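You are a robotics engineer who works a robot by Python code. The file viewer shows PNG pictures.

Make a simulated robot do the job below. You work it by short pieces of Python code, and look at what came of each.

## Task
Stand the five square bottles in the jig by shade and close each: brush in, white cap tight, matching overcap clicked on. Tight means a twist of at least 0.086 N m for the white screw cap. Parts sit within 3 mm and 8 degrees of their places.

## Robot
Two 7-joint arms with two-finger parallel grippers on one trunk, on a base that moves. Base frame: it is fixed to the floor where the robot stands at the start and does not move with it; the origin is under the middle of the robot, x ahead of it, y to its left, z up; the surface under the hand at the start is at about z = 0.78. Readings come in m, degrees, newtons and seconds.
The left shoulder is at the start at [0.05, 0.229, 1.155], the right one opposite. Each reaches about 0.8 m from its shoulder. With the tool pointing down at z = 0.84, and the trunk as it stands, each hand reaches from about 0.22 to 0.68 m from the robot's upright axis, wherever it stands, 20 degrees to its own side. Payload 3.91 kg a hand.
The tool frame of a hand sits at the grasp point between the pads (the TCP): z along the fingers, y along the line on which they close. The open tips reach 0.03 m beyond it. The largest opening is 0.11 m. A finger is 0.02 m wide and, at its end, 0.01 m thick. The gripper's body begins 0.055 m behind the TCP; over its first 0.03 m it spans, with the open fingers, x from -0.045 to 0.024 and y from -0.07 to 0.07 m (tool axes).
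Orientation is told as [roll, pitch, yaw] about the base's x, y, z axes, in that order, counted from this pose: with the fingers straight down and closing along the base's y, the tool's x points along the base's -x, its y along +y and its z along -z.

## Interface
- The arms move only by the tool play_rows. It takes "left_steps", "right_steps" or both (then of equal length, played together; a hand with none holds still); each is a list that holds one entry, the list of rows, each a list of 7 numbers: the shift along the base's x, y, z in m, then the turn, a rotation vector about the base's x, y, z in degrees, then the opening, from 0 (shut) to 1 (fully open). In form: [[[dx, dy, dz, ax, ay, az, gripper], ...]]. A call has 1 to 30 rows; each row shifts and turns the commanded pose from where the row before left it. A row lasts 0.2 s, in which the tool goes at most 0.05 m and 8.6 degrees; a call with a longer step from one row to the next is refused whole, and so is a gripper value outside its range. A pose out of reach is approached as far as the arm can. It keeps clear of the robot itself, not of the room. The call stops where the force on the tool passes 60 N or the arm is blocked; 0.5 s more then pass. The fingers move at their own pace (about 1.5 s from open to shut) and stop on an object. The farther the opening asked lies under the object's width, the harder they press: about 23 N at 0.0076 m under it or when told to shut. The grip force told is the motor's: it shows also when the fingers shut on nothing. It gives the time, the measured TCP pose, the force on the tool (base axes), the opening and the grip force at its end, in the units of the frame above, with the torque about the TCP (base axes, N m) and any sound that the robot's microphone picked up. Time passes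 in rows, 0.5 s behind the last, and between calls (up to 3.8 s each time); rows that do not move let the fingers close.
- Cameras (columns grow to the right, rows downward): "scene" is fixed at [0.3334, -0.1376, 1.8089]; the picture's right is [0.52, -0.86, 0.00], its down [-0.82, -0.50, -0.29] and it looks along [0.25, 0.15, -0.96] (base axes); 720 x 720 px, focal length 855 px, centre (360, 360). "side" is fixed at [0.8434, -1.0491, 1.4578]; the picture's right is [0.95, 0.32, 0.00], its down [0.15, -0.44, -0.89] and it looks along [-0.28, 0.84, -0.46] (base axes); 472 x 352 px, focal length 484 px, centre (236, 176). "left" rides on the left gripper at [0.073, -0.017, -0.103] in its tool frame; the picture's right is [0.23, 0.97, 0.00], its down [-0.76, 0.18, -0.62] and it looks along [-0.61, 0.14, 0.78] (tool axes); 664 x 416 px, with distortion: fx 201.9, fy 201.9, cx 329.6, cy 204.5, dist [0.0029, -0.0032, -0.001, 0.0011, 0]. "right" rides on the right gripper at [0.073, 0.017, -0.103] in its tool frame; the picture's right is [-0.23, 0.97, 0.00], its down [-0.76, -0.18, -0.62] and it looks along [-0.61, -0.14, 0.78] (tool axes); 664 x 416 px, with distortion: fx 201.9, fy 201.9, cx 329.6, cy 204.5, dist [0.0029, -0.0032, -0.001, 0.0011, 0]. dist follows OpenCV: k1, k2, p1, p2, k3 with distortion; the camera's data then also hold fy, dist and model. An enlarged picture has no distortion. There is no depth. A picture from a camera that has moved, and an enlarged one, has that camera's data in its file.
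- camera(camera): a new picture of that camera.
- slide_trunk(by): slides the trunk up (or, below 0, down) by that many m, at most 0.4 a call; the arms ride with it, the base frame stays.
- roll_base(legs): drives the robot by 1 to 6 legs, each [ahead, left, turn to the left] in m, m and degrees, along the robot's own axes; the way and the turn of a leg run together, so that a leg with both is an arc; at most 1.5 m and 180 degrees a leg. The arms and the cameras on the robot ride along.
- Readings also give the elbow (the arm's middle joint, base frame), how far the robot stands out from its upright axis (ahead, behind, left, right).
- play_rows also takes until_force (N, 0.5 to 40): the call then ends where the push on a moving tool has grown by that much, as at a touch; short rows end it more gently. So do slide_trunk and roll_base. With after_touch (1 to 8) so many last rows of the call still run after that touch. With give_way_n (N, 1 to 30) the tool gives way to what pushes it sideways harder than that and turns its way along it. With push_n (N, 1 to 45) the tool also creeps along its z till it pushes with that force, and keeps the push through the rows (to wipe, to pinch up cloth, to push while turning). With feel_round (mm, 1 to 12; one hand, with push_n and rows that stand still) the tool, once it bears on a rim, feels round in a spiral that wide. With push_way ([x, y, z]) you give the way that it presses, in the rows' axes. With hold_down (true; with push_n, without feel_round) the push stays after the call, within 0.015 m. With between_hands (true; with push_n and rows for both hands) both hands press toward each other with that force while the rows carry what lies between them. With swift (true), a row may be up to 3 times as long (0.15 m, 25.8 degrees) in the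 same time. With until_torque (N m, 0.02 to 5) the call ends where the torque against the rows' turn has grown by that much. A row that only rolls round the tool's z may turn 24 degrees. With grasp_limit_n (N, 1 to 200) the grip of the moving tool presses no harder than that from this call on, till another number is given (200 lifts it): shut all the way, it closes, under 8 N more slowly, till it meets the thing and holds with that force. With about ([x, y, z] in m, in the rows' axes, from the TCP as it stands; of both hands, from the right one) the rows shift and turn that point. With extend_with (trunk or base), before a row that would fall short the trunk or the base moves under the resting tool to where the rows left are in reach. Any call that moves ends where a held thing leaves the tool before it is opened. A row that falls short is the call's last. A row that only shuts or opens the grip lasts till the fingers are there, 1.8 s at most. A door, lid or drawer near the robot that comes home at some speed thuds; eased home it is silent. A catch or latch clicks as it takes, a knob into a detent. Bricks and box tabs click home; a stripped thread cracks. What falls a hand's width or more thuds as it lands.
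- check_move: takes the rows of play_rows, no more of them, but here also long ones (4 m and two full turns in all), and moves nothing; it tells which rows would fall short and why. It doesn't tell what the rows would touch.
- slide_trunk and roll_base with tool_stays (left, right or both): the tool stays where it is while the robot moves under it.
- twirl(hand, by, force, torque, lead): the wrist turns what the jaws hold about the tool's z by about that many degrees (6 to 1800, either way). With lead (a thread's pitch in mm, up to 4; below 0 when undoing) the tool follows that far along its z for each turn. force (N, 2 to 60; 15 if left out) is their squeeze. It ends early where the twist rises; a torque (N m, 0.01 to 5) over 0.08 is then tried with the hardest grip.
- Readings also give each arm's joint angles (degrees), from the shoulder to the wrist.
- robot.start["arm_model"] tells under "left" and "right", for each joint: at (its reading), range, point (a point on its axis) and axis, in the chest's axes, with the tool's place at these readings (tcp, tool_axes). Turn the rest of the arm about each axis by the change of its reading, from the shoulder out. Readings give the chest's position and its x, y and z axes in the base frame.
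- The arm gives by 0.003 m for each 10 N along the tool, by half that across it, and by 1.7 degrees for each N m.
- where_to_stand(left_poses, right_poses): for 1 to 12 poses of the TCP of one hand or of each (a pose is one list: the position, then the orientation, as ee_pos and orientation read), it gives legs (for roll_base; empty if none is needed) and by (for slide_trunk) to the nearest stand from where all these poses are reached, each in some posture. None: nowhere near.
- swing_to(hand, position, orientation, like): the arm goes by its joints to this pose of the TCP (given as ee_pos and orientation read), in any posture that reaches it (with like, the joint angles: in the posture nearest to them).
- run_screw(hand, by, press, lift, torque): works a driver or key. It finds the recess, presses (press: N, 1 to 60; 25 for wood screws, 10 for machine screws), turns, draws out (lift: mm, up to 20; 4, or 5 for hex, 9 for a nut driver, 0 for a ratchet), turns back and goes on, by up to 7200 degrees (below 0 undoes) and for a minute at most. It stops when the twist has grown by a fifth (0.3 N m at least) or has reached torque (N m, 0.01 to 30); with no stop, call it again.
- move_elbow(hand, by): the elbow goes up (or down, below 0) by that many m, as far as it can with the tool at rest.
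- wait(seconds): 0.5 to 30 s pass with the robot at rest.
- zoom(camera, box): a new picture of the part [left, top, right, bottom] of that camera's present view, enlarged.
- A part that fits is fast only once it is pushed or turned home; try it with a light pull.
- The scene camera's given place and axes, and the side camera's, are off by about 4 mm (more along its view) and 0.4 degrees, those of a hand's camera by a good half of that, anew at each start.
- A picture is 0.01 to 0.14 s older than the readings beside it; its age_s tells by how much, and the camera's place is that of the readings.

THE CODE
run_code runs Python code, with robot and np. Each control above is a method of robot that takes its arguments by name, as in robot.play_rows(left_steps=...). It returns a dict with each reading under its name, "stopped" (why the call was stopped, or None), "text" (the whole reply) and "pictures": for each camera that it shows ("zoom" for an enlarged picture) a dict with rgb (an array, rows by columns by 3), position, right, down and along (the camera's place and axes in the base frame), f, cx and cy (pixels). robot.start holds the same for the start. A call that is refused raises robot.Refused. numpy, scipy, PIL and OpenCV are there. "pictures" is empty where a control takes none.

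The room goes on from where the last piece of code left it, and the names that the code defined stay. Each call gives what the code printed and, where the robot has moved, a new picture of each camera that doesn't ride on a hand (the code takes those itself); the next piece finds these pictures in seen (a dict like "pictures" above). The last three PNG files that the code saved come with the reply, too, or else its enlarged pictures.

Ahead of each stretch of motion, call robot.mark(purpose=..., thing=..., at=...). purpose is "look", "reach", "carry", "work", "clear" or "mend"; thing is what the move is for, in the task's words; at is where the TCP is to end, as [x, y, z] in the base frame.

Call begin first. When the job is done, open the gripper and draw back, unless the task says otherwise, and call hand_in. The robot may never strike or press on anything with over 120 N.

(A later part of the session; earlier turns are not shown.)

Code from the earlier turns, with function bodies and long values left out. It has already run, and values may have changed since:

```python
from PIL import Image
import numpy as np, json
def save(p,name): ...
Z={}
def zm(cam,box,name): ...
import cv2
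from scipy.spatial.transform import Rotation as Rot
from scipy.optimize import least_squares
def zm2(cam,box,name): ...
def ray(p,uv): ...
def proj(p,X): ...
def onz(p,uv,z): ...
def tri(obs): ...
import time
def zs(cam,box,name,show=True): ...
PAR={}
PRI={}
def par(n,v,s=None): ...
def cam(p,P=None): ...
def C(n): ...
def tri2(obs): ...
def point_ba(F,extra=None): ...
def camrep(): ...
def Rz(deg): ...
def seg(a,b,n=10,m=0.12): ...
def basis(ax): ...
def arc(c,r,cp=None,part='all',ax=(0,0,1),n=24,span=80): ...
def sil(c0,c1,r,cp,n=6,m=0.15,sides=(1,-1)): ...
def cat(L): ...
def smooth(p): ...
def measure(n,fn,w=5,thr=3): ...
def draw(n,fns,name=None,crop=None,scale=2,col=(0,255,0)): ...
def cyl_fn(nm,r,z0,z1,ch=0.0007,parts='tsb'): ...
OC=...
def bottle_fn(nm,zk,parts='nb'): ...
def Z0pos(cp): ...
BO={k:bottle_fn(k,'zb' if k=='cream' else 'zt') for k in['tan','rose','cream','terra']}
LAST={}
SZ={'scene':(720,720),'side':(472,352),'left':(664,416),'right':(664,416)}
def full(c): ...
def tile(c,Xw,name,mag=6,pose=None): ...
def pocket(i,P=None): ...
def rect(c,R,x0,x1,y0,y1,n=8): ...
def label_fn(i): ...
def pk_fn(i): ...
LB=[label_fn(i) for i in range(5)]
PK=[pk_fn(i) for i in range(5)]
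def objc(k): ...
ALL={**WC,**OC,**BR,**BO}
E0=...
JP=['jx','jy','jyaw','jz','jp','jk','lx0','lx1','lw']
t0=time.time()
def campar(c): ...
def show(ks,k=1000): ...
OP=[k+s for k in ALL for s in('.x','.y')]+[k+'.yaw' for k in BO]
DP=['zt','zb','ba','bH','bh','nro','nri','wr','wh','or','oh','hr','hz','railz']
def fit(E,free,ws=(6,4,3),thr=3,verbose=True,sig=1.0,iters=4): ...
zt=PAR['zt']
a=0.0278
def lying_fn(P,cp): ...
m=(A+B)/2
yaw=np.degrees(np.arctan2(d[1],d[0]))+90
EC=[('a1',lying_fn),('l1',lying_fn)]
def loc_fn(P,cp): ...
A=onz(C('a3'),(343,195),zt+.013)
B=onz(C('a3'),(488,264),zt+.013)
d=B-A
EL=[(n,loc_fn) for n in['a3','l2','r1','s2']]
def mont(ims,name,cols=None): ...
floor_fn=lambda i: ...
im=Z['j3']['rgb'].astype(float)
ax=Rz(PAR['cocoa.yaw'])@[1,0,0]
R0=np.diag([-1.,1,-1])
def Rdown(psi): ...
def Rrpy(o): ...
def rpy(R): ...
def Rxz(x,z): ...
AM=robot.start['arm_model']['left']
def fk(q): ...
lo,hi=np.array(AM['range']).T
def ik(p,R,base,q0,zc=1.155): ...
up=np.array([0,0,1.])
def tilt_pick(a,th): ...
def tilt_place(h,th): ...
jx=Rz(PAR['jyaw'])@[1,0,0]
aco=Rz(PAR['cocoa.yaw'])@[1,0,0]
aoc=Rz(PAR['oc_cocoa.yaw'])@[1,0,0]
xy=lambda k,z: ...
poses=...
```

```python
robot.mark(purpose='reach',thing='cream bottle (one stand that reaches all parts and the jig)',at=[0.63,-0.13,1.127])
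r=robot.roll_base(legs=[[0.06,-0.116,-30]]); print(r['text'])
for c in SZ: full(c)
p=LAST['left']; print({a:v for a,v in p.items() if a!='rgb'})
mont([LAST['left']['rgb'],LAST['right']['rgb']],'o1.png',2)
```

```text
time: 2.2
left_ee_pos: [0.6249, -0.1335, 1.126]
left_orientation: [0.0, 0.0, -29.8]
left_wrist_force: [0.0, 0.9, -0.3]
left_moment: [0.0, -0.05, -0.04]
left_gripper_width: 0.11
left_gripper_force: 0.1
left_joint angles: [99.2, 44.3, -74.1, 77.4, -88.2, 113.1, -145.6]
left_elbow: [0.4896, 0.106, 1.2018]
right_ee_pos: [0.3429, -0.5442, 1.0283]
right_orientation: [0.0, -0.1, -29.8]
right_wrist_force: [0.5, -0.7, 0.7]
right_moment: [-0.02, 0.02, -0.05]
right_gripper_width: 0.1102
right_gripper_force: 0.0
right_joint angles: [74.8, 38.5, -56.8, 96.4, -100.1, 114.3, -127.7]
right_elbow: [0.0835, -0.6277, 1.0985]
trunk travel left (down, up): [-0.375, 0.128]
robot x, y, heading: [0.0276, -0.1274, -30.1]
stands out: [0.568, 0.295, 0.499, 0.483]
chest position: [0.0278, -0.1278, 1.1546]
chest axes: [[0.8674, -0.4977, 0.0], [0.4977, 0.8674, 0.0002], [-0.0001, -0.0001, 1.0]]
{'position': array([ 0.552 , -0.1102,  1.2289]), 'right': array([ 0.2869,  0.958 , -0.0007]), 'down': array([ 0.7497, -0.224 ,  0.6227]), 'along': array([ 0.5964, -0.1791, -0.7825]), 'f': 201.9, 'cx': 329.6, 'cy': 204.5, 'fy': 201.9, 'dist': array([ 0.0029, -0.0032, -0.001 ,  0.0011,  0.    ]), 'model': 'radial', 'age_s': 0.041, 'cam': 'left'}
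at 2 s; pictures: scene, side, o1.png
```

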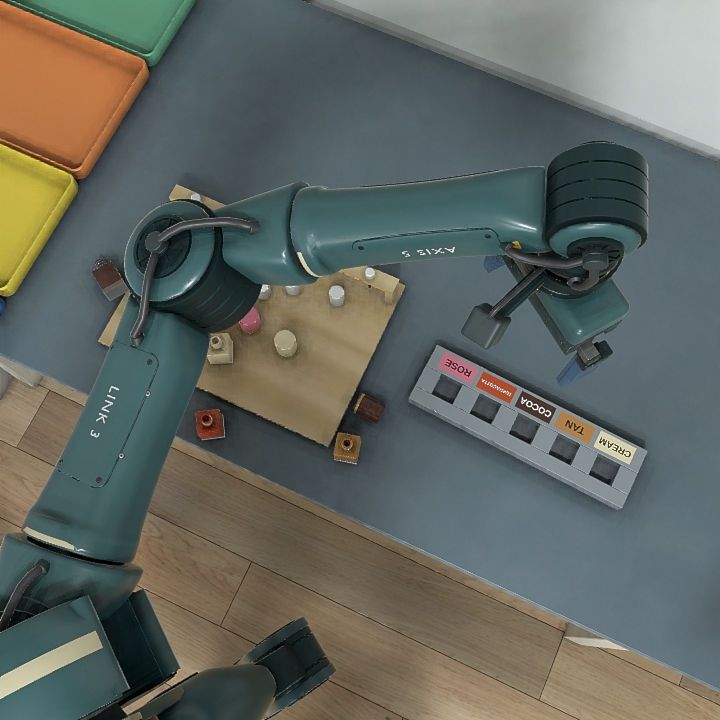

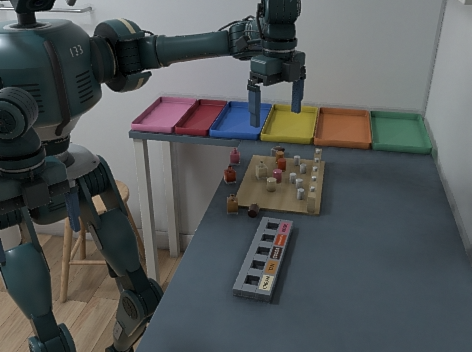

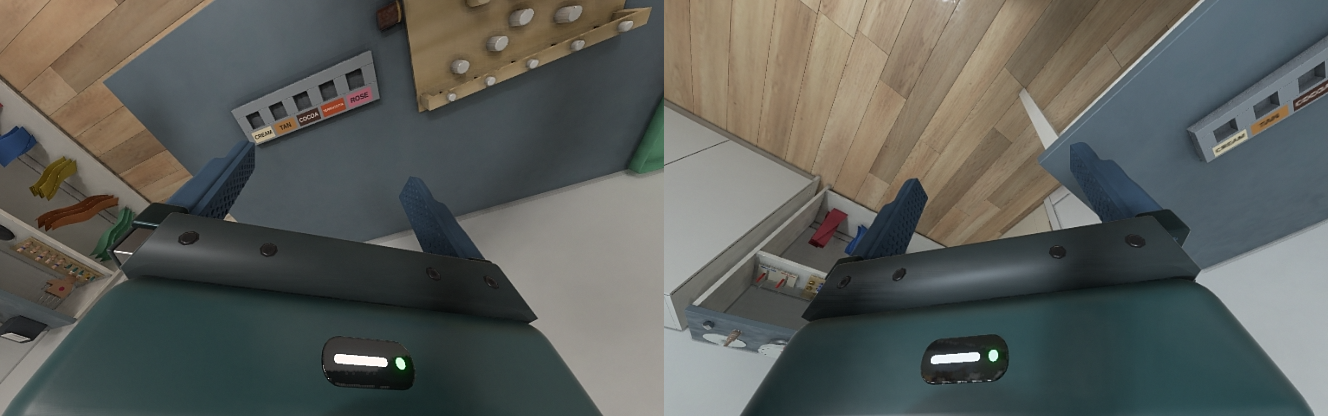

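```python
def camtool(r,p):
    R=Rrpy(r['left_orientation']); return R.T@(p['position']-np.array(r['left_ee_pos'])), R.T@np.stack([p['right'],p['down'],p['along']],1)
print(*camtool(robot.start,robot.start['pictures']['left']),sep='\n'); print(*camtool(r,LAST['left']),sep='\n')
print(r['left_ee_pos'],r['left_orientation'])
POSES=[]
def newpose(k,st=0.0004,sr=0.05):
    for a in 'xyz': par(f'{k}.t{a}',0,st); par(f'{k}.r{a}',0,np.radians(sr))
    POSES.append(k); return k
newpose('p0'); newpose('p1'); newpose('q0'); newpose('q1')
for n,_ in E0:
    if n.startswith('0left'): Z[n]['pose']='p0'
    if n.startswith('0right'): Z[n]['pose']='q0'
E1=[]
for i in range(5):
    n=tile('left',pocket(i)+[0.012,0,0],f'1left_j{i}',pose='p1'); E1+=[(n,LB[i]),(n,PK[i])]
for i in (3,4):
    n=tile('scene',pocket(i)+[0.012,0,0],f'1scene_j{i}'); E1+=[(n,LB[i]),(n,PK[i])]
    n=tile('right',pocket(i)+[0.012,0,0],f'1right_j{i}',pose='q1'); E1+=[(n,LB[i]),(n,PK[i])]
for k in ['w2','w3','w4','w5','b2','b3','b4','b5']:
    n=tile('left',objc(k),f'1left_{k}',pose='p1')
    if n: E1.append((n,ALL[k]))
mont([draw(n,LB+PK+list(ALL.values()),scale=1) for n in['1left_j0','1left_j3','1left_w5','1right_j4']],'o1.png',2)
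zs('left',[170,120,290,195],'f1'); zs('left',[380,165,500,240],'f2')
```

```text
[ 0.0743 -0.0173 -0.1028]
[[ 0.2282 -0.7618 -0.6063]
 [ 0.9736  0.1808  0.1393]
 [ 0.0035 -0.6221  0.7829]]
[ 0.0748 -0.016  -0.1029]
[[ 0.2271 -0.7619 -0.6065]
 [ 0.9739  0.1782  0.141 ]
 [ 0.0007 -0.6227  0.7825]]
[0.6249, -0.1335, 1.126] [0.0, 0.0, -29.8]
at 2 s; pictures: o1.png, f1.png, f2.png
```

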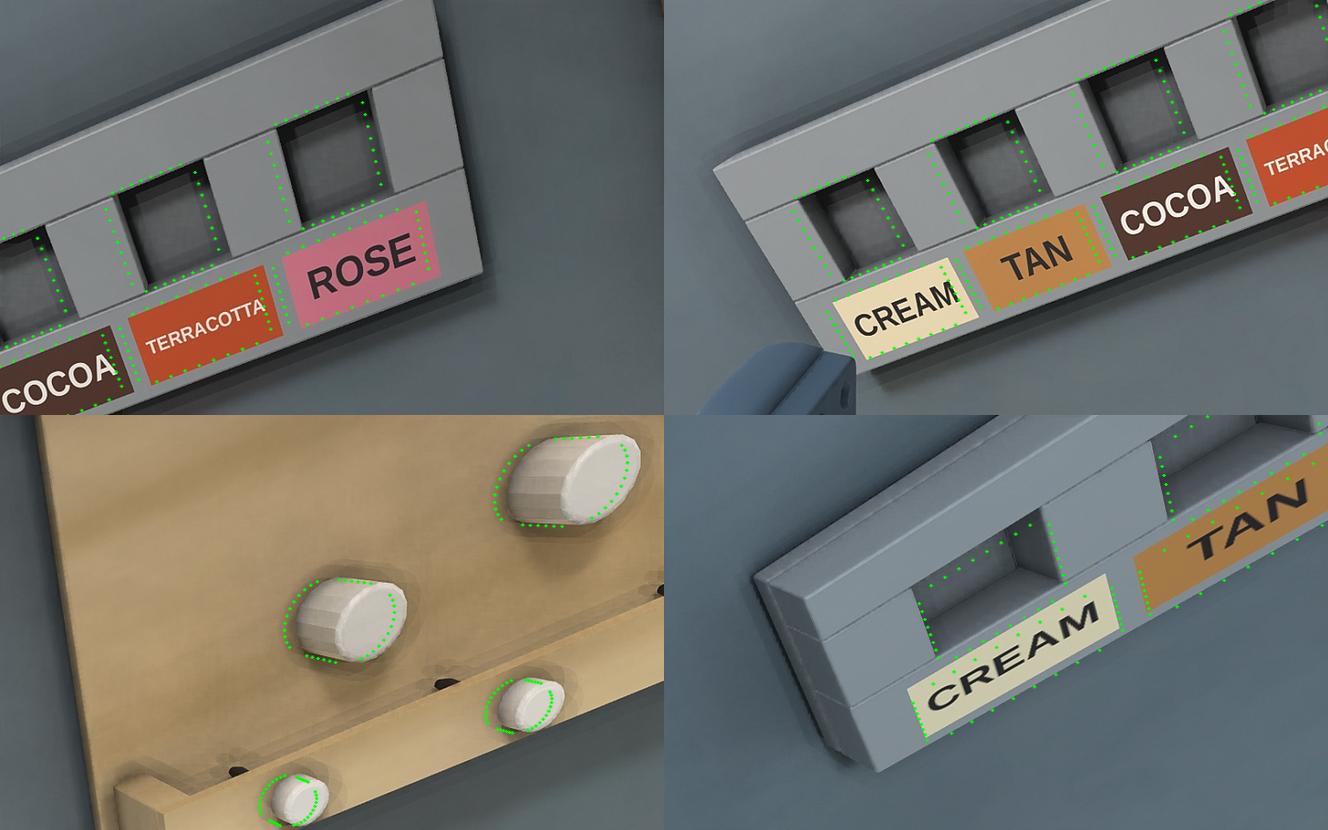

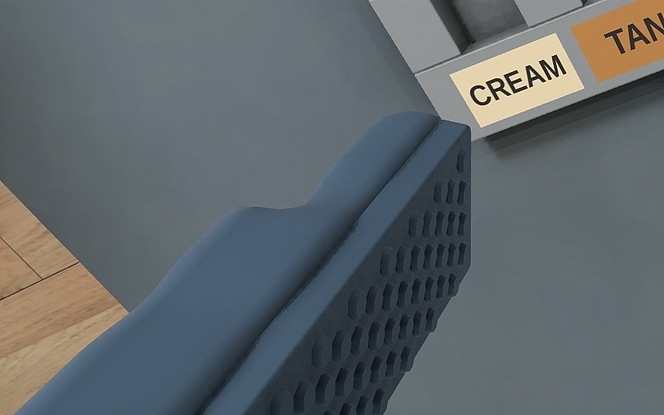

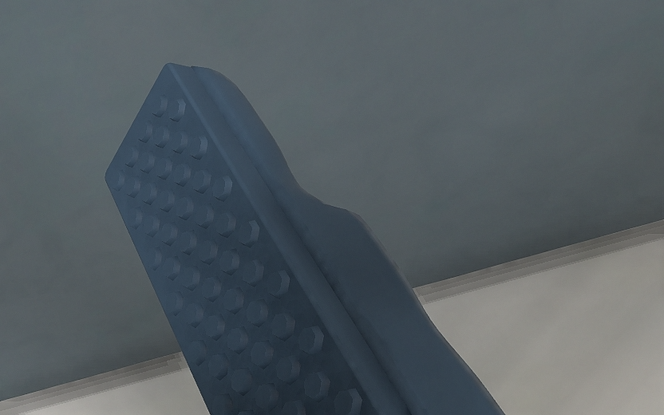

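```python
par('od.x',0,.01);par('od.y',0,.01);par('od.z',0,.001);par('od.yaw',0,1.0)
ODC=np.array([0.57,0.,0.8])
def r2w(p,P=None):
    P=P or PAR; return Rz(P['od.yaw'])@(np.array(p)-ODC)+ODC+[P['od.x'],P['od.y'],P['od.z']]
def w2r(p): return Rz(-PAR['od.yaw'])@(np.array(p)-ODC-[PAR['od.x'],PAR['od.y'],PAR['od.z']])+ODC
def Rz(deg):
    c,s=np.cos(np.radians(deg)),np.sin(np.radians(deg)); return np.array([[c,-s,0],[s,c,0],[0,0,1.]])
def cam(p,P=None):
    P=P or PAR; c=p['cam']
    if 'Rn' not in p:
        R=np.stack([p['right'],p['down'],p['along']],1); U,_,Vt=np.linalg.svd(R); p['Rn']=U@Vt
    R=p['Rn']; pos=np.array(p['position'])
    t=np.array([P[f'{c}.t{a}'] for a in 'xyz']); r=np.array([P[f'{c}.r{a}'] for a in 'xyz'])
    k=p.get('pose')
    if k and f'{k}.tx' in P:
        t=t+np.array([P[f'{k}.t{a}'] for a in 'xyz']); r=r+np.array([P[f'{k}.r{a}'] for a in 'xyz'])
    R2=R@cv2.Rodrigues(r)[0]; pos=pos+R@t
    if c in('left','right') and k not in('p0','q0') and not p.get('pre'):
        pos=r2w(pos,P); R2=Rz(P['od.yaw'])@R2
    return dict(position=pos,right=R2[:,0],down=R2[:,1],along=R2[:,2],f=p['f'],cx=p['cx'],cy=p['cy'])
for n in['l1','l2','l3']: Z[n]['pose']='p0'
for n in['r1','r2','r3']: Z[n]['pose']='q0'
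for k in POSES: newpose(k,0.0006,0.1) if False else [PRI.__setitem__(f'{k}.{a}',(0,0.0006 if a[0]=='t' else np.radians(0.1))) for a in['tx','ty','tz','rx','ry','rz']]
OD=['od.x','od.y','od.z','od.yaw']
PAR['od.y']=-0.003
EL1=[e for e in E1 if 'left' in e[0]]
fit(EL1,OD,ws=(14,8,5)); show(OD)
fit([e for e in E1 if 'scene' not in e[0]],OD+campar('p1')+campar('q1'),ws=(14,8,5)); show(OD)
GLOB=lambda:OP+DP+JP+OD+sum([campar(c) for c in list(SZ)+POSES],[])
sd=fit(E0+E1,GLOB(),ws=(4,3),iters=3)
show(DP);show(JP);show(OD);camrep()
for k in POSES: show(campar(k))
mont([draw(n,LB+PK+list(ALL.values()),scale=1) for n in['1left_j0','1left_j3','1left_w5','1right_j4']],'o1.png',2)
CT=np.array([0.0735,-0.017,-0.103]); CR=(camtool(robot.start,robot.start['pictures']['left'])[1]+camtool(r,LAST['left'])[1])/2; U,_,Vt=np.linalg.svd(CR); CR=U@Vt
def toolray(n,uv):
    p=Z[n]; d=CR@np.array([(uv[0]-p['cx'])/p['f'],(uv[1]-p['cy'])/p['f'],1]); return d
for n,uv,y in [('f1',(470,126),-.055),('f1',(471,266),-.055),('f2',(168,62),.055),('f2',(105,178),.055)]:
    d=toolray(n,uv); print(CT+d*(y-CT[1])/d[1], CT+d*(0.03-CT[2])/d[2])
```

```text
n 608 median|r| 0.26
od.x=-0.53, od.y=-3.49, od.z=0.29, od.yaw=0.01
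n 655 median|r| 0.26
od.x=-0.64, od.y=-2.77, od.z=0.33, od.yaw=-0.06
n 4345 median|r| 0.26
zt=782.77, zb=790.61, ba=27.65, bH=49.52, bh=34.49, nro=5.68, nri=4.14, wr=9.49, wh=25.21, or=13.02, oh=33.38, hr=5.99, hz=843.78, railz=834.15
jx=618.74, jy=-189.62, jyaw=3.17, jz=803.96, jp=52.08, jk=29.06, lx0=19.22, lx1=41.22, lw=46.05
od.x=-0.66, od.y=-2.74, od.z=0.23, od.yaw=-0.04
scene [-1.4  1.3 -0.7] [ 0.06 -0.22 -0.21]
side [ 1.   1.2 -0.7] [ 0.1  -0.07  0.1 ]
left [-0.7  1.5  0.9] [ 0.26 -0.05 -0.11]
right [ 0.  -1.4 -1. ] [-0.04 -0.04  0.02]
p0.tx=-0.08, p0.ty=0.14, p0.tz=0.18, p0.rx=1.26, p0.ry=0.23, p0.rz=0.44
p1.tx=-0.02, p1.ty=0.09, p1.tz=-0.14, p1.rx=-0.11, p1.ry=-0.45, p1.rz=-0.92
q0.tx=-0.01, q0.ty=-0.17, q0.tz=-0.11, q0.rx=-0.28, q0.ry=0.33, q0.rz=-0.14
q1.tx=0.01, q1.ty=-0.04, q1.tz=0.07, q1.rx=0.08, q1.ry=-0.50, q1.rz=0.24
[ 0.0102 -0.055   0.0312] [ 0.0108 -0.0547  0.03  ]
[-0.0101 -0.055   0.0319] [-0.0089 -0.0545  0.03  ]
[0.0149 0.055  0.0216] [0.011  0.0598 0.03  ]
[-0.0038  0.055   0.0213] [-0.0092  0.06    0.03  ]
at 2 s; pictures: o1.png
```

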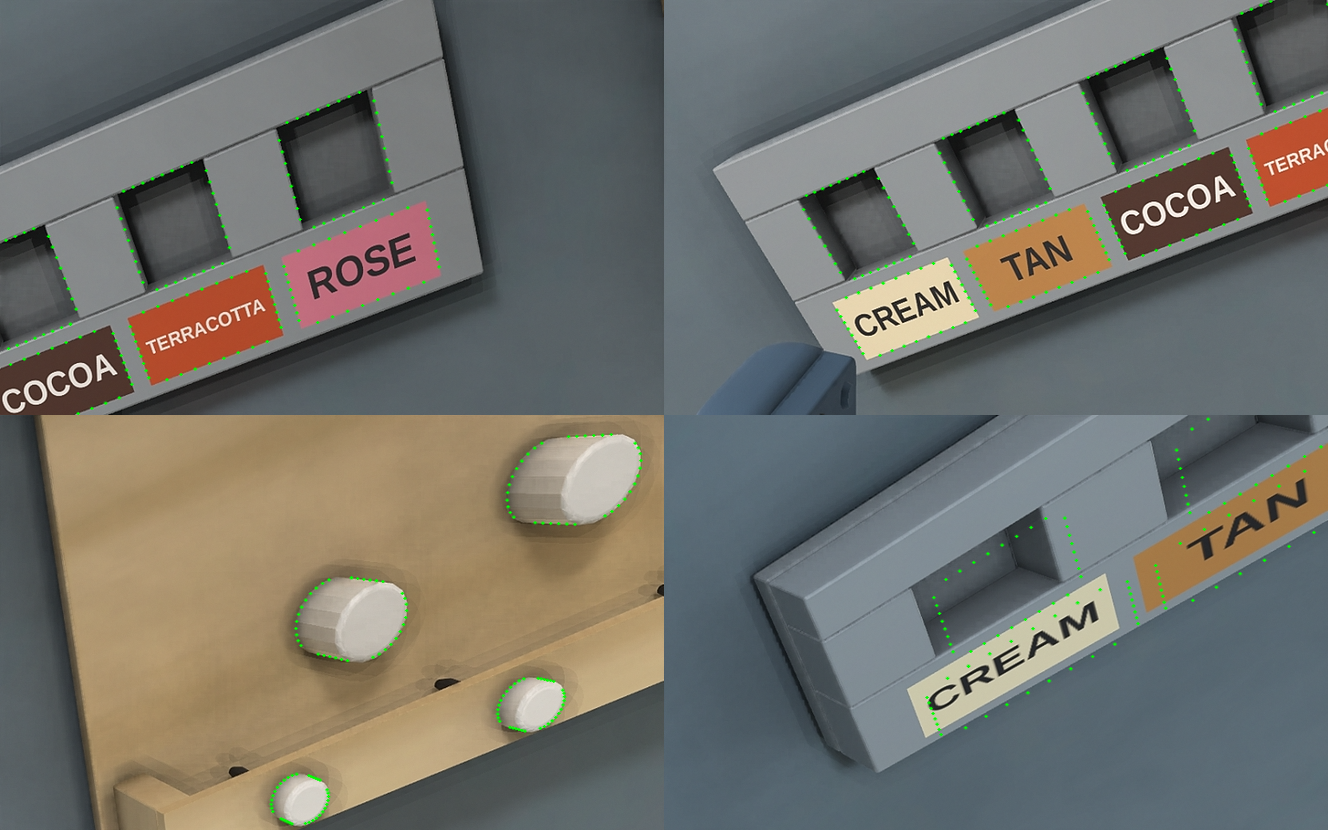

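```python
# manual corner points in the right camera's tile
n='1right_j4'; R=Rz(PAR['jyaw'])
def labc(i,a,b): return pocket(i)+R@[PAR['lx0'] if a==0 else PAR['lx1'],b*PAR['lw']/2,0]
def pkc(i,a,b): return pocket(i)+R@[a*PAR['jk']/2,b*PAR['jk']/2,0]
for Xw,uv in [(labc(4,0,-1),(243,274)),(labc(4,1,-1),(263,324)),(labc(4,0,1),(443,158)),(labc(4,1,1),(458,213)),(pkc(4,-1,-1),(248,171)),(pkc(4,-1,1),(377,91)),(labc(3,0,-1),(469,141))]:
    print(Xw,(onz(C(n),uv,PAR['jz'])-Xw)*1000)
p=robot.camera(camera='right'); print(p['text']); print({a:v for a,v in p['pictures']['right'].items() if a!='rgb'}); print({a:v for a,v in Z[n].items() if a not in('rgb','sm')})
```

```text
[ 0.645  -0.3155  0.804 ] [-4.4132 -3.611   0.    ]
[ 0.6669 -0.3143  0.804 ] [-3.8263 -3.4624  0.    ]
[ 0.6424 -0.2696  0.804 ] [-4.1429 -3.6623  0.    ]
[ 0.6644 -0.2683  0.804 ] [-4.1675 -3.5505  0.    ]
[ 0.6108 -0.3089  0.804 ] [-4.4151 -3.6003  0.    ]
[ 0.6092 -0.2799  0.804 ] [-4.5533 -3.9712  0.    ]
[ 0.6421 -0.2635  0.804 ] [-4.7269 -4.0618  0.    ]
taken
{'position': array([ 0.2883, -0.4927,  1.131 ]), 'right': array([ 0.681 ,  0.7323, -0.0003]), 'down': array([ 0.5732, -0.5327,  0.6227]), 'along': array([ 0.4558, -0.4242, -0.7825]), 'f': 201.9, 'cx': 329.6, 'cy': 204.5, 'fy': 201.9, 'dist': array([ 0.0029, -0.0032, -0.001 ,  0.0011,  0.    ]), 'model': 'radial', 'age_s': 0.025}
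{'position': array([ 0.2883, -0.4927,  1.131 ]), 'right': array([ 0.681 ,  0.7323, -0.0003]), 'down': array([ 0.5732, -0.5327,  0.6227]), 'along': array([ 0.4558, -0.4242, -0.7825]), 'f': 1187.3, 'cx': -1039.1, 'cy': 600.9, 'age_s': 0.025, 'cam': 'right', 'pose': 'q1', 'Rn': array([[ 0.681 ,  0.5732,  0.4558],
       [ 0.7323, -0.5327, -0.4242],
       [-0.0003,  0.6227, -0.7825]])}
at 2 s; pictures: none, as the robot has not moved
```

```python
ER=[e for e in E1 if 'right' in e[0]]
sv={k:PRI[k] for k in campar('q1')}
for k in campar('q1'): PRI[k]=(0,0.01 if '.t' in k else 0.01)
d=Z['1right_j4']['Rn'].T@np.array([0.0043,0.0037,0]); 
for a,v in zip('xyz',d): PAR['q1.t'+a]+=v
fit(ER,campar('q1'),ws=(6,4,3)); show(campar('q1'))
PRI.update(sv)
sd=fit(E0+E1,GLOB(),ws=(3,),iters=8)
show(DP);show(JP);show(OD);camrep()
for k in POSES: show(campar(k))
mont([draw(n,LB+PK+list(ALL.values()),scale=.7) for n in['1left_j0','1right_j4']],'o1.png',2)
```

```text
n 128 median|r| 0.25
q1.tx=4.49, q1.ty=3.45, q1.tz=-3.84, q1.rx=5.16, q1.ry=-5.58, q1.rz=-0.66
n 4445 median|r| 0.28
zt=782.50, zb=790.32, ba=27.66, bH=49.66, bh=34.61, nro=5.68, nri=4.14, wr=9.49, wh=25.22, or=13.03, oh=33.46, hr=5.99, hz=843.47, railz=833.83
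jx=618.43, jy=-189.88, jyaw=3.17, jz=803.66, jp=52.13, jk=29.08, lx0=19.25, lx1=41.27, lw=46.11
od.x=0.58, od.y=-2.05, od.z=0.90, od.yaw=-0.08
scene [-1.8  0.9 -1.3] [ 0.02 -0.21 -0.2 ]
side [ 1.   1.5 -1.6] [ 0.11 -0.09  0.13]
left [-1.   1.1  0.8] [ 0.31 -0.06 -0.14]
right [ 0.4 -1.1 -1.7] [ 0.04 -0.04  0.07]
p0.tx=0.36, p0.ty=0.38, p0.tz=0.11, p0.rx=0.77, p0.ry=0.49, p0.rz=0.96
p1.tx=-0.51, p1.ty=-0.21, p1.tz=-0.08, p1.rx=0.59, p1.ry=-0.77, p1.rz=-1.55
q0.tx=-0.49, q0.ty=-0.39, q0.tz=0.25, q0.rx=-0.81, q0.ry=-0.35, q0.rz=-1.08
q1.tx=0.54, q1.ty=0.23, q1.tz=-0.33, q1.rx=0.97, q1.ry=0.19, q1.rz=1.36
at 2 s; pictures: o1.png
```

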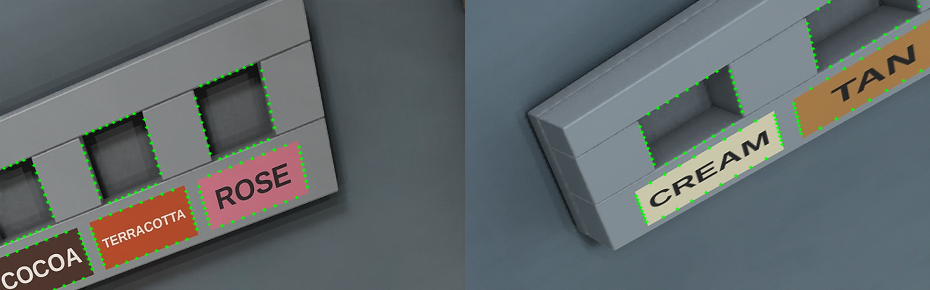

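```python
_measure=measure
FIXED={}
def measure(n,fn,w=5,thr=3):
    if (n,fn) in FIXED: return FIXED[(n,fn)]
    return _measure(n,fn,w,thr)
def pts_obs(n,f,uvs):
    fn=lambda P,cp:(np.repeat(np.array(f(P)),2,0),None)
    q=np.repeat(np.array(uvs,float),2,0); nr=np.tile(np.eye(2),(len(uvs),1))*0.7; FIXED[(n,fn)]=(q,nr,np.ones(len(q),bool)); return (n,fn)
for n in('f1','f2'):
    Z[n+'t']=dict(Z[n],position=CT.copy(),right=CR[:,0],down=CR[:,1],along=CR[:,2],pre=True,pose=None); Z[n+'t'].pop('Rn',None)
par('fg',0.0565,0.001); par('fw',0.010,0.0003); par('fz',0.030,0.0007)
EF=[pts_obs('f1t',lambda P:[(P['fw'],-P['fg'],P['fz']),(-P['fw'],-P['fg'],P['fz'])],[(470,126),(471,266)]),
    pts_obs('f2t',lambda P:[(P['fw'],P['fg'],P['fz']),(-P['fw'],P['fg'],P['fz'])],[(168,62),(105,178)])]
for k in ['p0','p1','q0','q1']:
    for a in['tx','ty','tz','rx','ry','rz']: PRI[f'{k}.{a}']=(0,0.001 if a[0]=='t' else np.radians(0.12))
sd=fit(E0+E1+EF,GLOB()+['fg','fw','fz'],ws=(4,3),iters=5)
show(DP);show(JP);show(OD+['fg','fw','fz']);camrep()
for k in POSES: show(campar(k))
# ---- motion helpers (world frame = first pictures' frame)
from scipy.spatial.transform import Slerp
ST={'p':np.array(r['left_ee_pos']),'R':Rrpy(r['left_orientation']),'g':1.0}   # commanded pose, readings' frame
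pc=LAST['left']; ST['p']=(ST['p']+pc['position']-ST['R']@CT)/2
def rv(Ra,Rb): return Rot.from_matrix(Rb@Ra.T).as_rotvec()
def path(way,v=0.04,wmax=8.0,blend=0.03,n=None,g0=None):
    """way: list of (p,R,g) in the readings' frame; corners rounded; returns rows"""
    Ps=[ST['p']]+[np.array(w[0],float) for w in way]; Rs=[ST['R']]+[w[1] for w in way]; Gs=[ST['g']]+[w[2] for w in way]
    vs=[w[3] if len(w)>3 else v for w in way]
    T=np.r_[0,np.cumsum([max(np.linalg.norm(Ps[i+1]-Ps[i])/vs[i],np.degrees(np.linalg.norm(rv(Rs[i],Rs[i+1])))/wmax,0.3) for i in range(len(way))])]
    N=n or int(np.ceil(T[-1])); ts=np.linspace(0,T[-1],N+1); sl=Slerp(T,Rot.from_matrix(np.array(Rs)))
    def P(t): return np.array([np.interp(t,T,np.array(Ps)[:,k]) for k in range(3)])
    out=[]
    for t in ts:
        h=min(0.9,t,T[-1]-t); out.append((np.mean([P(t+h*u) for u in np.linspace(-1,1,9)],0),sl(min(t,T[-1])).as_matrix(),float(np.interp(t,T,Gs))))
    return [list(out[i+1][0]-out[i][0])+list(np.degrees(rv(out[i][1],out[i+1][1])))+[out[i+1][2]] for i in range(N)]
def advance(rows):
    for w in rows: ST['p']=ST['p']+w[:3]; ST['R']=Rot.from_rotvec(np.radians(w[3:6])).as_matrix()@ST['R']; ST['g']=w[6]
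def fl(rows): return [[[float(x) for x in w] for w in rows]]
def check(rows): print(len(rows),'rows:',robot.check_move(left_steps=fl(rows))['text'])
LOG=[]
def play(rows,**kw):
    global r
    r=robot.play_rows(left_steps=fl(rows),**kw); advance(rows); LOG.append(r)
    dp=(np.array(r['left_ee_pos'])-ST['p'])*1000; dr=np.degrees(rv(ST['R'],Rrpy(r['left_orientation'])))
    print('t',r['time'],'stop',r['stopped'],'pos',r['left_ee_pos'],r['left_orientation'],'read-cmd',np.round(dp,1),np.round(dr,1),'F',r['left_wrist_force'],'M',r['left_moment'],'w',r['left_gripper_width'],r['left_gripper_force'],'q',r['left_joint angles'])
    ex=[l for l in r['text'].split('\n') if not l.startswith(('time','left_','right_','trunk','robot x','stands out','chest'))]
    if ex: print(ex)
    return r
def G(w): return w/0.11
def Rw2r(R): return Rz(-PAR['od.yaw'])@R
def W(p,R,g,*a): return (w2r(p),Rw2r(R),g)+a
psi=PAR['cream.yaw']+90
rows=path([W([0.56,0.03,1.0],Rdown(50),G(.075)),W(xy('cream',.905),Rdown(psi),G(.046)),W(xy('cream',.885),Rdown(psi),G(.046),0.02)])
check(rows)
```

```text
n 4448 median|r| 0.26
zt=782.68, zb=790.47, ba=27.62, bH=49.58, bh=34.56, nro=5.67, nri=4.13, wr=9.48, wh=25.18, or=13.01, oh=33.41, hr=5.98, hz=843.54, railz=833.92
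jx=618.34, jy=-190.51, jyaw=3.12, jz=803.81, jp=52.05, jk=29.03, lx0=19.22, lx1=41.21, lw=46.03
od.x=0.80, od.y=-1.28, od.z=0.74, od.yaw=-0.07, fg=56.84, fw=9.90, fz=29.94
scene [-1.1  1.3  0.1] [ 0.02 -0.2  -0.15]
side [ 0.1  1.7 -0.5] [ 0.1  -0.04  0.16]
left [-2.4  0.9  1.3] [ 0.29 -0.11 -0.06]
right [ 0.1 -0.8 -1.3] [ 0.05 -0.08  0.08]
p0.tx=0.47, p0.ty=0.69, p0.tz=0.27, p0.rx=1.42, p0.ry=0.78, p0.rz=0.42
p1.tx=-0.63, p1.ty=-0.17, p1.tz=-0.16, p1.rx=0.44, p1.ry=-0.40, p1.rz=-1.80
q0.tx=-0.63, q0.ty=-0.73, q0.tz=0.44, q0.rx=-1.05, q0.ry=-0.03, q0.rz=-0.70
q1.tx=0.67, q1.ty=0.41, q1.tz=-0.60, q1.rx=1.36, q1.ry=-0.48, q1.rz=1.24
21 rows: every row is in reach
at 2 s; pictures: scene, side
```

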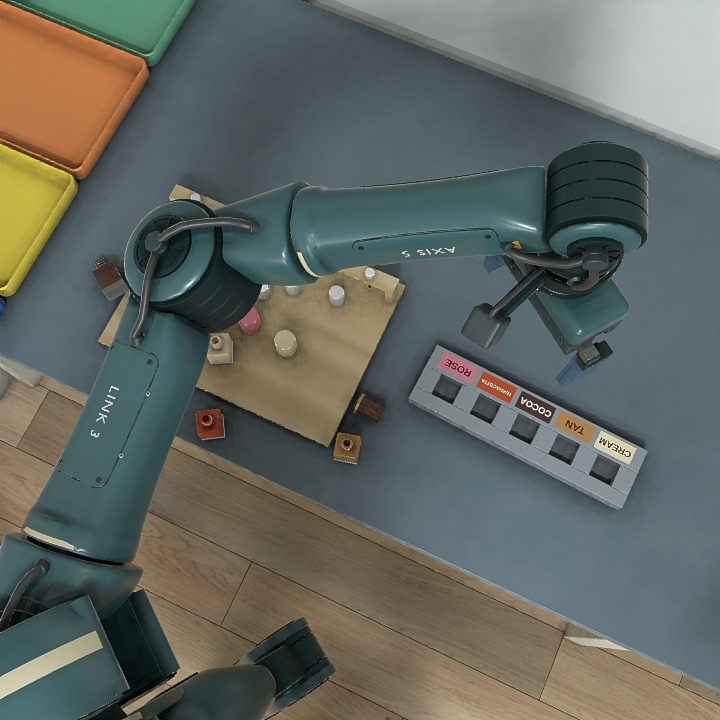

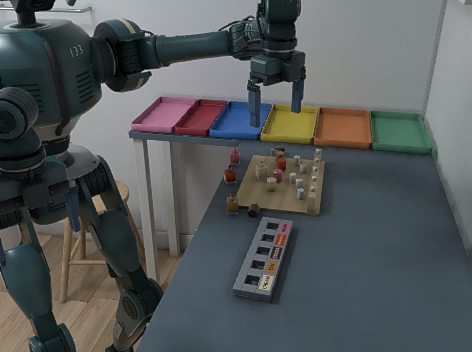

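```python
robot.mark(purpose='reach',thing='cream bottle',at=list(w2r(xy('cream',.8385))))
play(rows)
full('left'); print(*camtool(r,LAST['left']),sep='\n')
Z['L']=LAST['left']
draw('L',list(ALL.values()),'o1.png',scale=2)
```

```text
t 6.9 stop None pos [0.509, 0.1786, 0.8847] [0.0, 0.1, 124.3] read-cmd [-0.4  0.6  0.4] [-0.1 -0.1 -0. ] F [-0.4, 0.0, -0.4] M [0.02, -0.01, 0.01] w 0.0459 0.1 q [80.8, 107.1, -98.1, 115.7, -95.0, 73.5, -16.7]
["left joints allow a turn about the tool's z of: [150.0, -190.0]"]
[ 0.0731 -0.0161 -0.1039]
[[ 0.2286 -0.7625 -0.6052]
 [ 0.9735  0.1796  0.1414]
 [ 0.0009 -0.6214  0.7834]]
at 7 s; pictures: scene, side, o1.png
```

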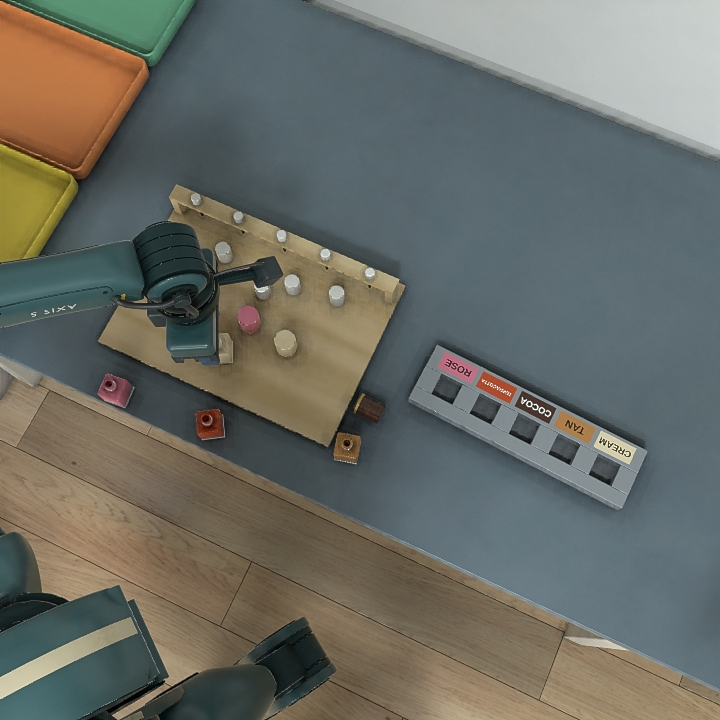

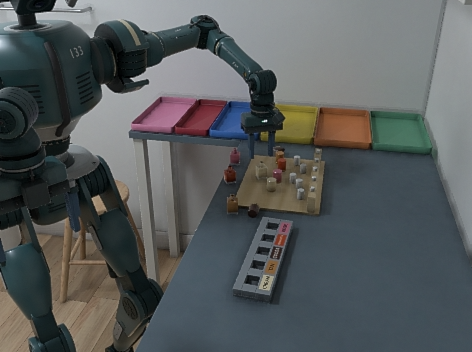

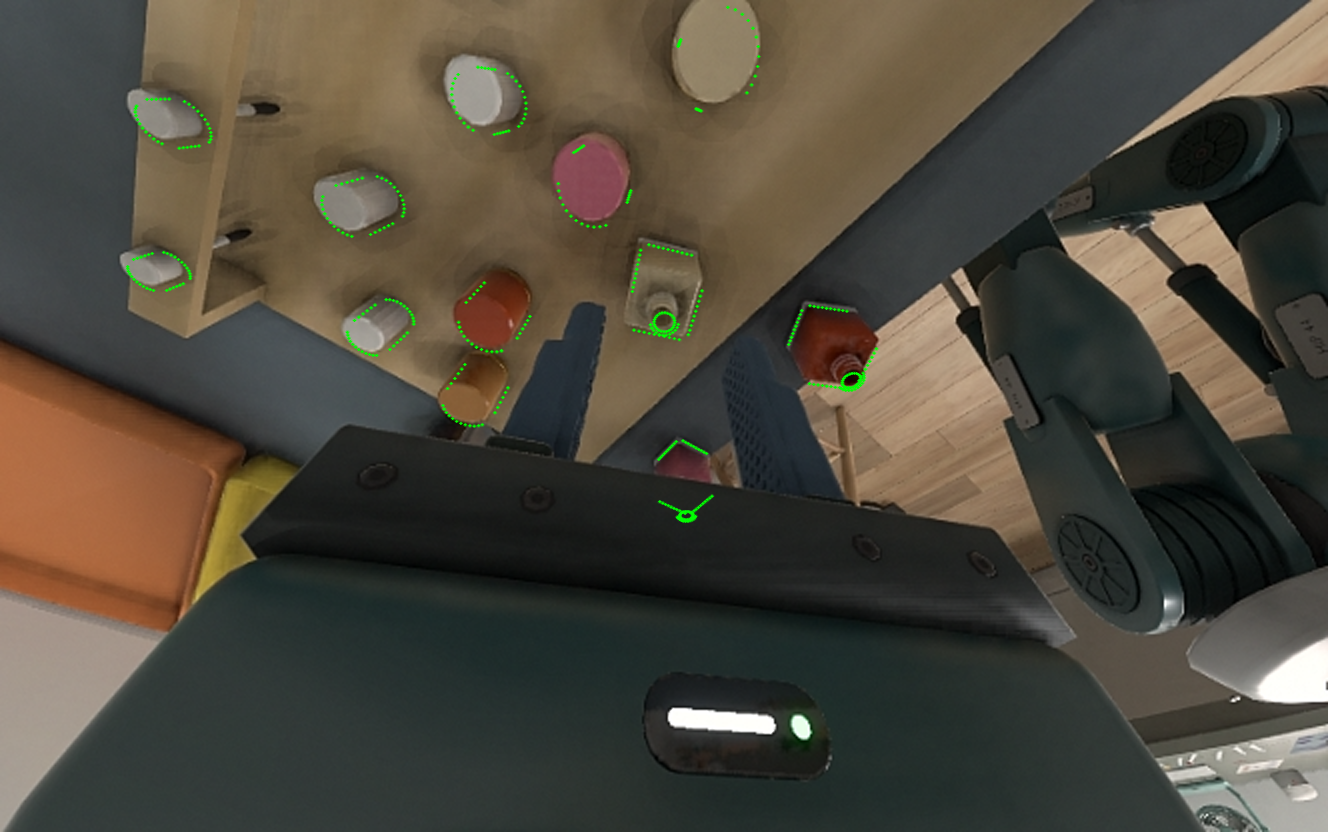

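```python
NV=[1]
def setnom(p,k):
    R=ST['R']@CR; p.update(position=ST['p']+ST['R']@CT,right=R[:,0],down=R[:,1],along=R[:,2],pose=k); p.pop('Rn',None); return p
VIEW={}
def newview(st=0.001,sr=0.15):
    NV[0]+=1; k=f'p{NV[0]}'; newpose(k,st,sr); p=setnom(full('left'),k); Z[k]=p; VIEW[k]=dict(p=ST['p'].copy(),R=ST['R'].copy(),r=r); return k
def ltile(k,Xw,name,mag=6):
    n=tile('left',Xw,f'{k}_{name}',mag=mag)
    if n: setnom(Z[n],k)
    return n
def toolpose(k):
    "true tool pose in the world, from the camera pose of view k"
    c=C(k); Rc=np.stack([c['right'],c['down'],c['along']],1)
    t=np.array([PAR[f'left.t{a}'] for a in 'xyz']); rr=np.array([PAR[f'left.r{a}'] for a in 'xyz'])
    Rct=CR@cv2.Rodrigues(rr)[0]; pct=CT+CR@t; R=Rc@Rct.T; return c['position']-R@pct,R
def rep(k):
    p,R=toolpose(k); v=VIEW[k]; print(k,'tool',p,np.round(rpy(R),2),'true-cmd mm',np.round((p-r2w(v['p']))*1000,2),'deg',np.round(np.degrees(rv(Rz(PAR['od.yaw'])@v['R'],R)),2))
def wide(k,st=0.004,sr=0.4):
    for a in 'xyz': PRI[f'{k}.t{a}']=(0,st); PRI[f'{k}.r{a}']=(0,np.radians(sr))
k=newview(); wide(k)
ks=['w1','w2','w3','b2','b3','oc_cream','oc_rose','oc_terra','oc_tan','cream','terra']
fit([(k,ALL[j]) for j in ks],campar(k),ws=(5,3,2)); rep(k)
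E2=[(ltile(k,objc(j),j,5),ALL[j]) for j in ks]; E2=[e for e in E2 if e[0]]
fit(E2,campar(k),ws=(6,4,3)); rep(k)
wide(k,0.0007,0.12)
sd=fit(E0+E1+EF+E2,GLOB()+['fg','fw','fz'],ws=(4,3),iters=5)
show(DP);show(JP);show(OD+['fg','fw','fz']);camrep(); rep(k); show(['cream.x','cream.y','cream.yaw'])
for kk in POSES: show(campar(kk))
mont([draw(f'{k}_{j}',list(ALL.values()),scale=1) for j in['cream','terra','w2','b2']],'o1.png',2)
```

```text
n 382 median|r| 0.31
p2 tool [0.5066 0.1781 0.8854] [  0.03  -0.09 124.19] true-cmd mm [-3.87  1.4   0.39] deg [ 0.06  0.08 -0.05]
n 373 median|r| 0.48
p2 tool [0.5063 0.178  0.8853] [  0.07  -0.01 124.33] true-cmd mm [-4.11  1.21  0.3 ] deg [-0.04  0.07  0.09]
n 4828 median|r| 0.26
zt=781.57, zb=789.45, ba=27.61, bH=49.49, bh=34.45, nro=5.68, nri=4.14, wr=9.48, wh=25.21, or=13.04, oh=33.33, hr=5.98, hz=842.58, railz=832.97
jx=619.34, jy=-190.37, jyaw=3.08, jz=802.79, jp=52.05, jk=29.03, lx0=19.22, lx1=41.22, lw=46.03
od.x=-0.47, od.y=-0.53, od.z=1.03, od.yaw=0.01, fg=56.13, fw=9.80, fz=29.60
scene [-1.   1.   1.3] [ 0.05 -0.17 -0.12]
side [-0.   2.4 -0.3] [0.09 0.01 0.14]
left [-2.3  0.8  2.9] [ 0.27 -0.14 -0.03]
right [ 0.5 -0.8  0. ] [ 0.02 -0.11  0.13]
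p2 tool [0.5083 0.1775 0.8855] [  0.03  -0.01 124.35] true-cmd mm [-0.62  0.13  0.21] deg [-0.01  0.03  0.02]
cream.x=511.64, cream.y=176.99, cream.yaw=34.15
p0.tx=0.47, p0.ty=0.82, p0.tz=0.23, p0.rx=0.87, p0.ry=0.58, p0.rz=0.21
p1.tx=-0.76, p1.ty=0.52, p1.tz=0.37, p1.rx=-0.19, p1.ry=-0.98, p1.rz=-0.57
q0.tx=-0.65, q0.ty=-0.84, q0.tz=0.41, q0.rx=-1.23, q0.ry=0.27, q0.rz=-0.88
q1.tx=0.88, q1.ty=0.49, q1.tz=-0.41, q1.rx=1.36, q1.ry=-0.97, q1.rz=1.71
p2.tx=0.24, p2.ty=0.51, p2.tz=0.18, p2.rx=-0.34, p2.ry=0.67, p2.rz=0.01
at 7 s; pictures: o1.png
```

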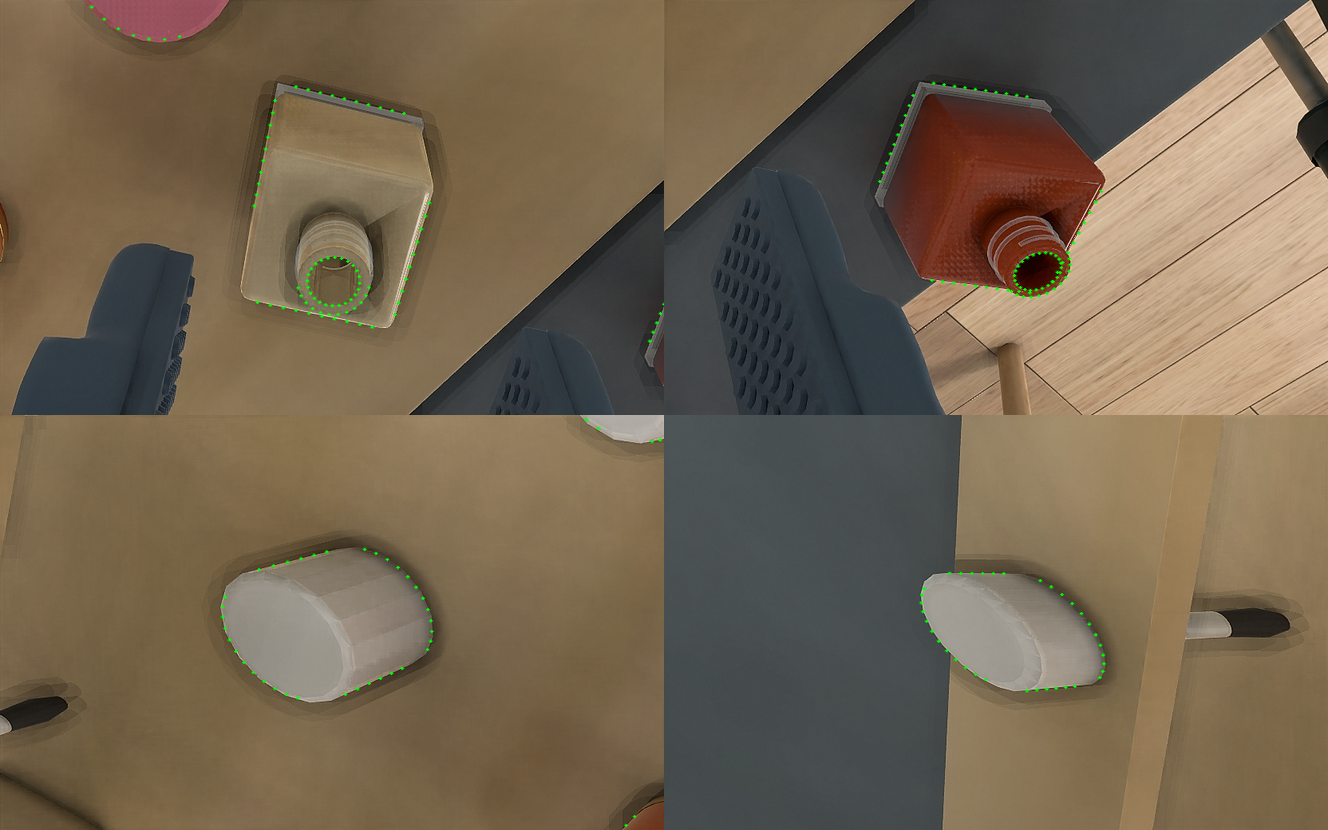

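```python
for b,uv in [('b2',(626,210))]:
    o,d=ray(C(f'{k}_{b}'),uv); t=((xy(b,0)-o)[:2]@d[:2])/(d[:2]@d[:2]); print('brush tip',o+d*t,xy(b,0))
ERR={'p':np.zeros(3),'R':np.eye(3)}
def seterr(k):
    p,R=toolpose(k); v=VIEW[k]; ERR['p']=p-r2w(v['p']); ERR['R']=R@(Rz(PAR['od.yaw'])@v['R']).T
def WE(p,R,g,*a): return (w2r(np.array(p)-ERR['p']),Rw2r(ERR['R'].T@R),g)+a
seterr(k)
psi=PAR['cream.yaw']+90; gp=xy('cream',PAR['zb']+0.048)
robot.mark(purpose='reach',thing='cream bottle',at=list(w2r(gp)))
rows=path([WE(gp+[0,0,.03],Rdown(psi),G(.044),.02),WE(gp,Rdown(psi),G(.042),.015)])+[[0]*6+[G(.018)]]
play(rows)
k=newview()
E3=[(ltile(k,objc(j),j,4),ALL[j]) for j in ['w1','w2','w3','b2','b3','oc_rose','oc_terra','oc_tan','terra']]; E3=[e for e in E3 if e[0]]
fit(E3,campar(k),ws=(8,5,3)); rep(k)
n=ltile(k,objc('cream'),'held',4)
b0=[PAR['cream.'+a] for a in('x','y','yaw')]
fit([(n,BO['cream'])],['cream.x','cream.y','cream.yaw'],ws=(6,4,3)); print(b0); show(['cream.x','cream.y','cream.yaw'])
draw(n,[BO['cream']],'o1.png',scale=1.5)
```

```text
brush tip [0.6608 0.2438 0.7904] [0.6612 0.2435 0.    ]
t 8.6 stop None pos [0.513, 0.1786, 0.8379] [0.0, 0.1, 124.1] read-cmd [0.2 1.2 1.7] [-0.1 -0.  -0. ] F [-0.1, 0.3, 0.2] M [0.0, -0.01, -0.01] w 0.0269 20.9 q [76.8, 103.1, -103.4, 111.8, -97.4, 64.4, -16.0]
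["left joints allow a turn about the tool's z of: [150.0, -180.0]"]
n 158 median|r| 0.71
p3 tool [0.5125 0.1768 0.8374] [ -0.02  -0.03 124.4 ] true-cmd mm [ 0.23 -0.08  0.12] deg [0.03 0.03 0.27]
n 45 median|r| 0.92
[0.5116358282996436, 0.1769909341232782, 34.15171570776756]
cream.x=511.64, cream.y=176.75, cream.yaw=35.05
at 9 s; pictures: scene, side, o1.png
```

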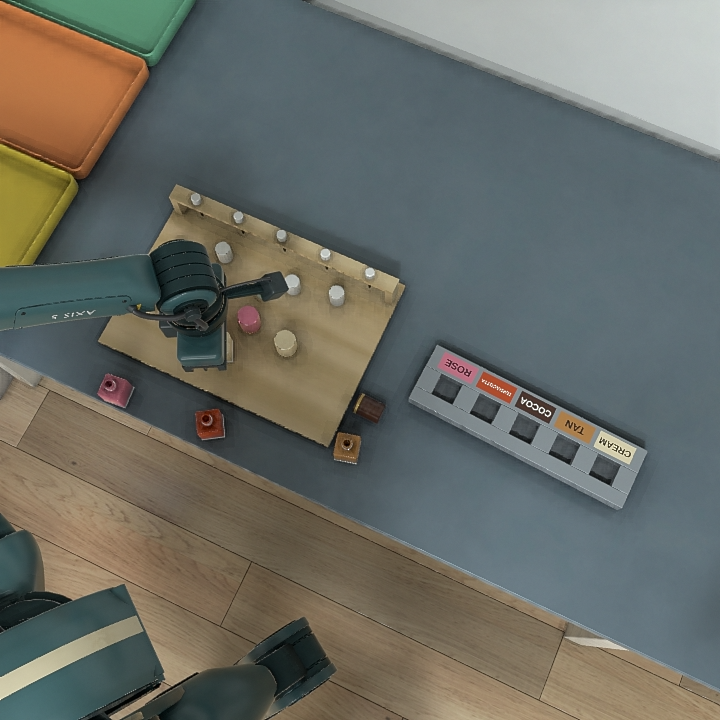

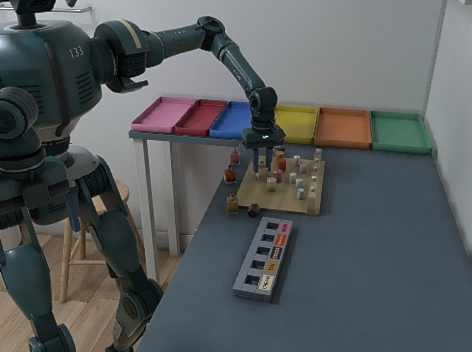

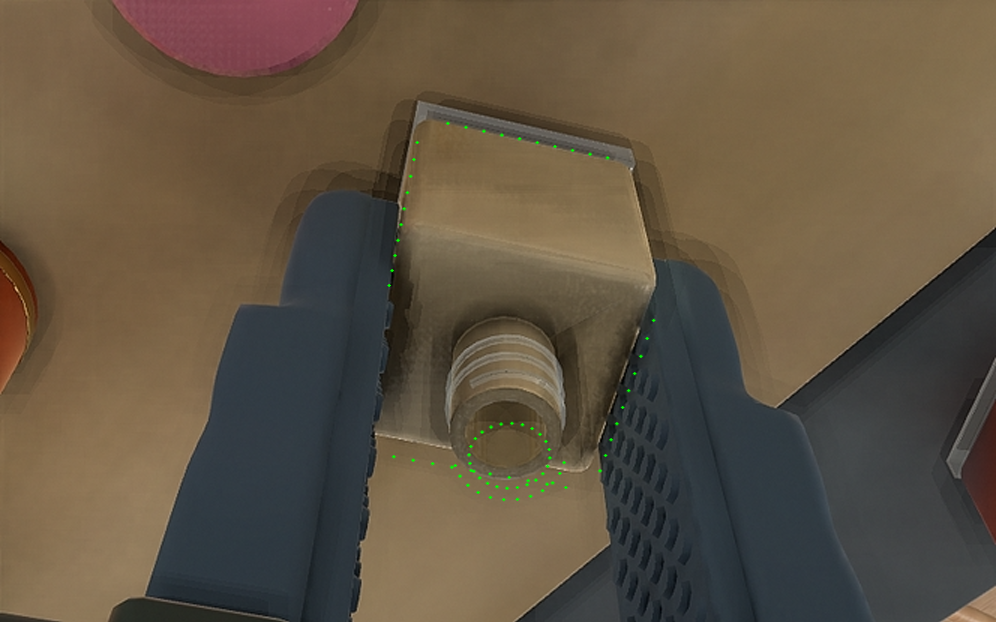

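```python
for a,v in zip(('x','y','yaw'),b0): PAR['cream.'+a]=v
print([e[0] for e in E3])
mont([draw(e[0],list(ALL.values()),scale=.6) for e in E3],'o1.png',3)
p=robot.camera(camera='left')['pictures']['left']; print(p['position'],Z[k]['position'],p['age_s'])
draw(k,list(ALL.values()),'o2.png',scale=2,crop=(0,0,664,280))
```

```text
['p3_w1', 'p3_w2', 'p3_w3', 'p3_oc_rose', 'p3_oc_terra', 'p3_oc_tan', 'p3_terra']
[0.5658 0.1283 0.9426] [0.568  0.1261 0.9392] 0.032
at 9 s; pictures: o1.png, o2.png
```

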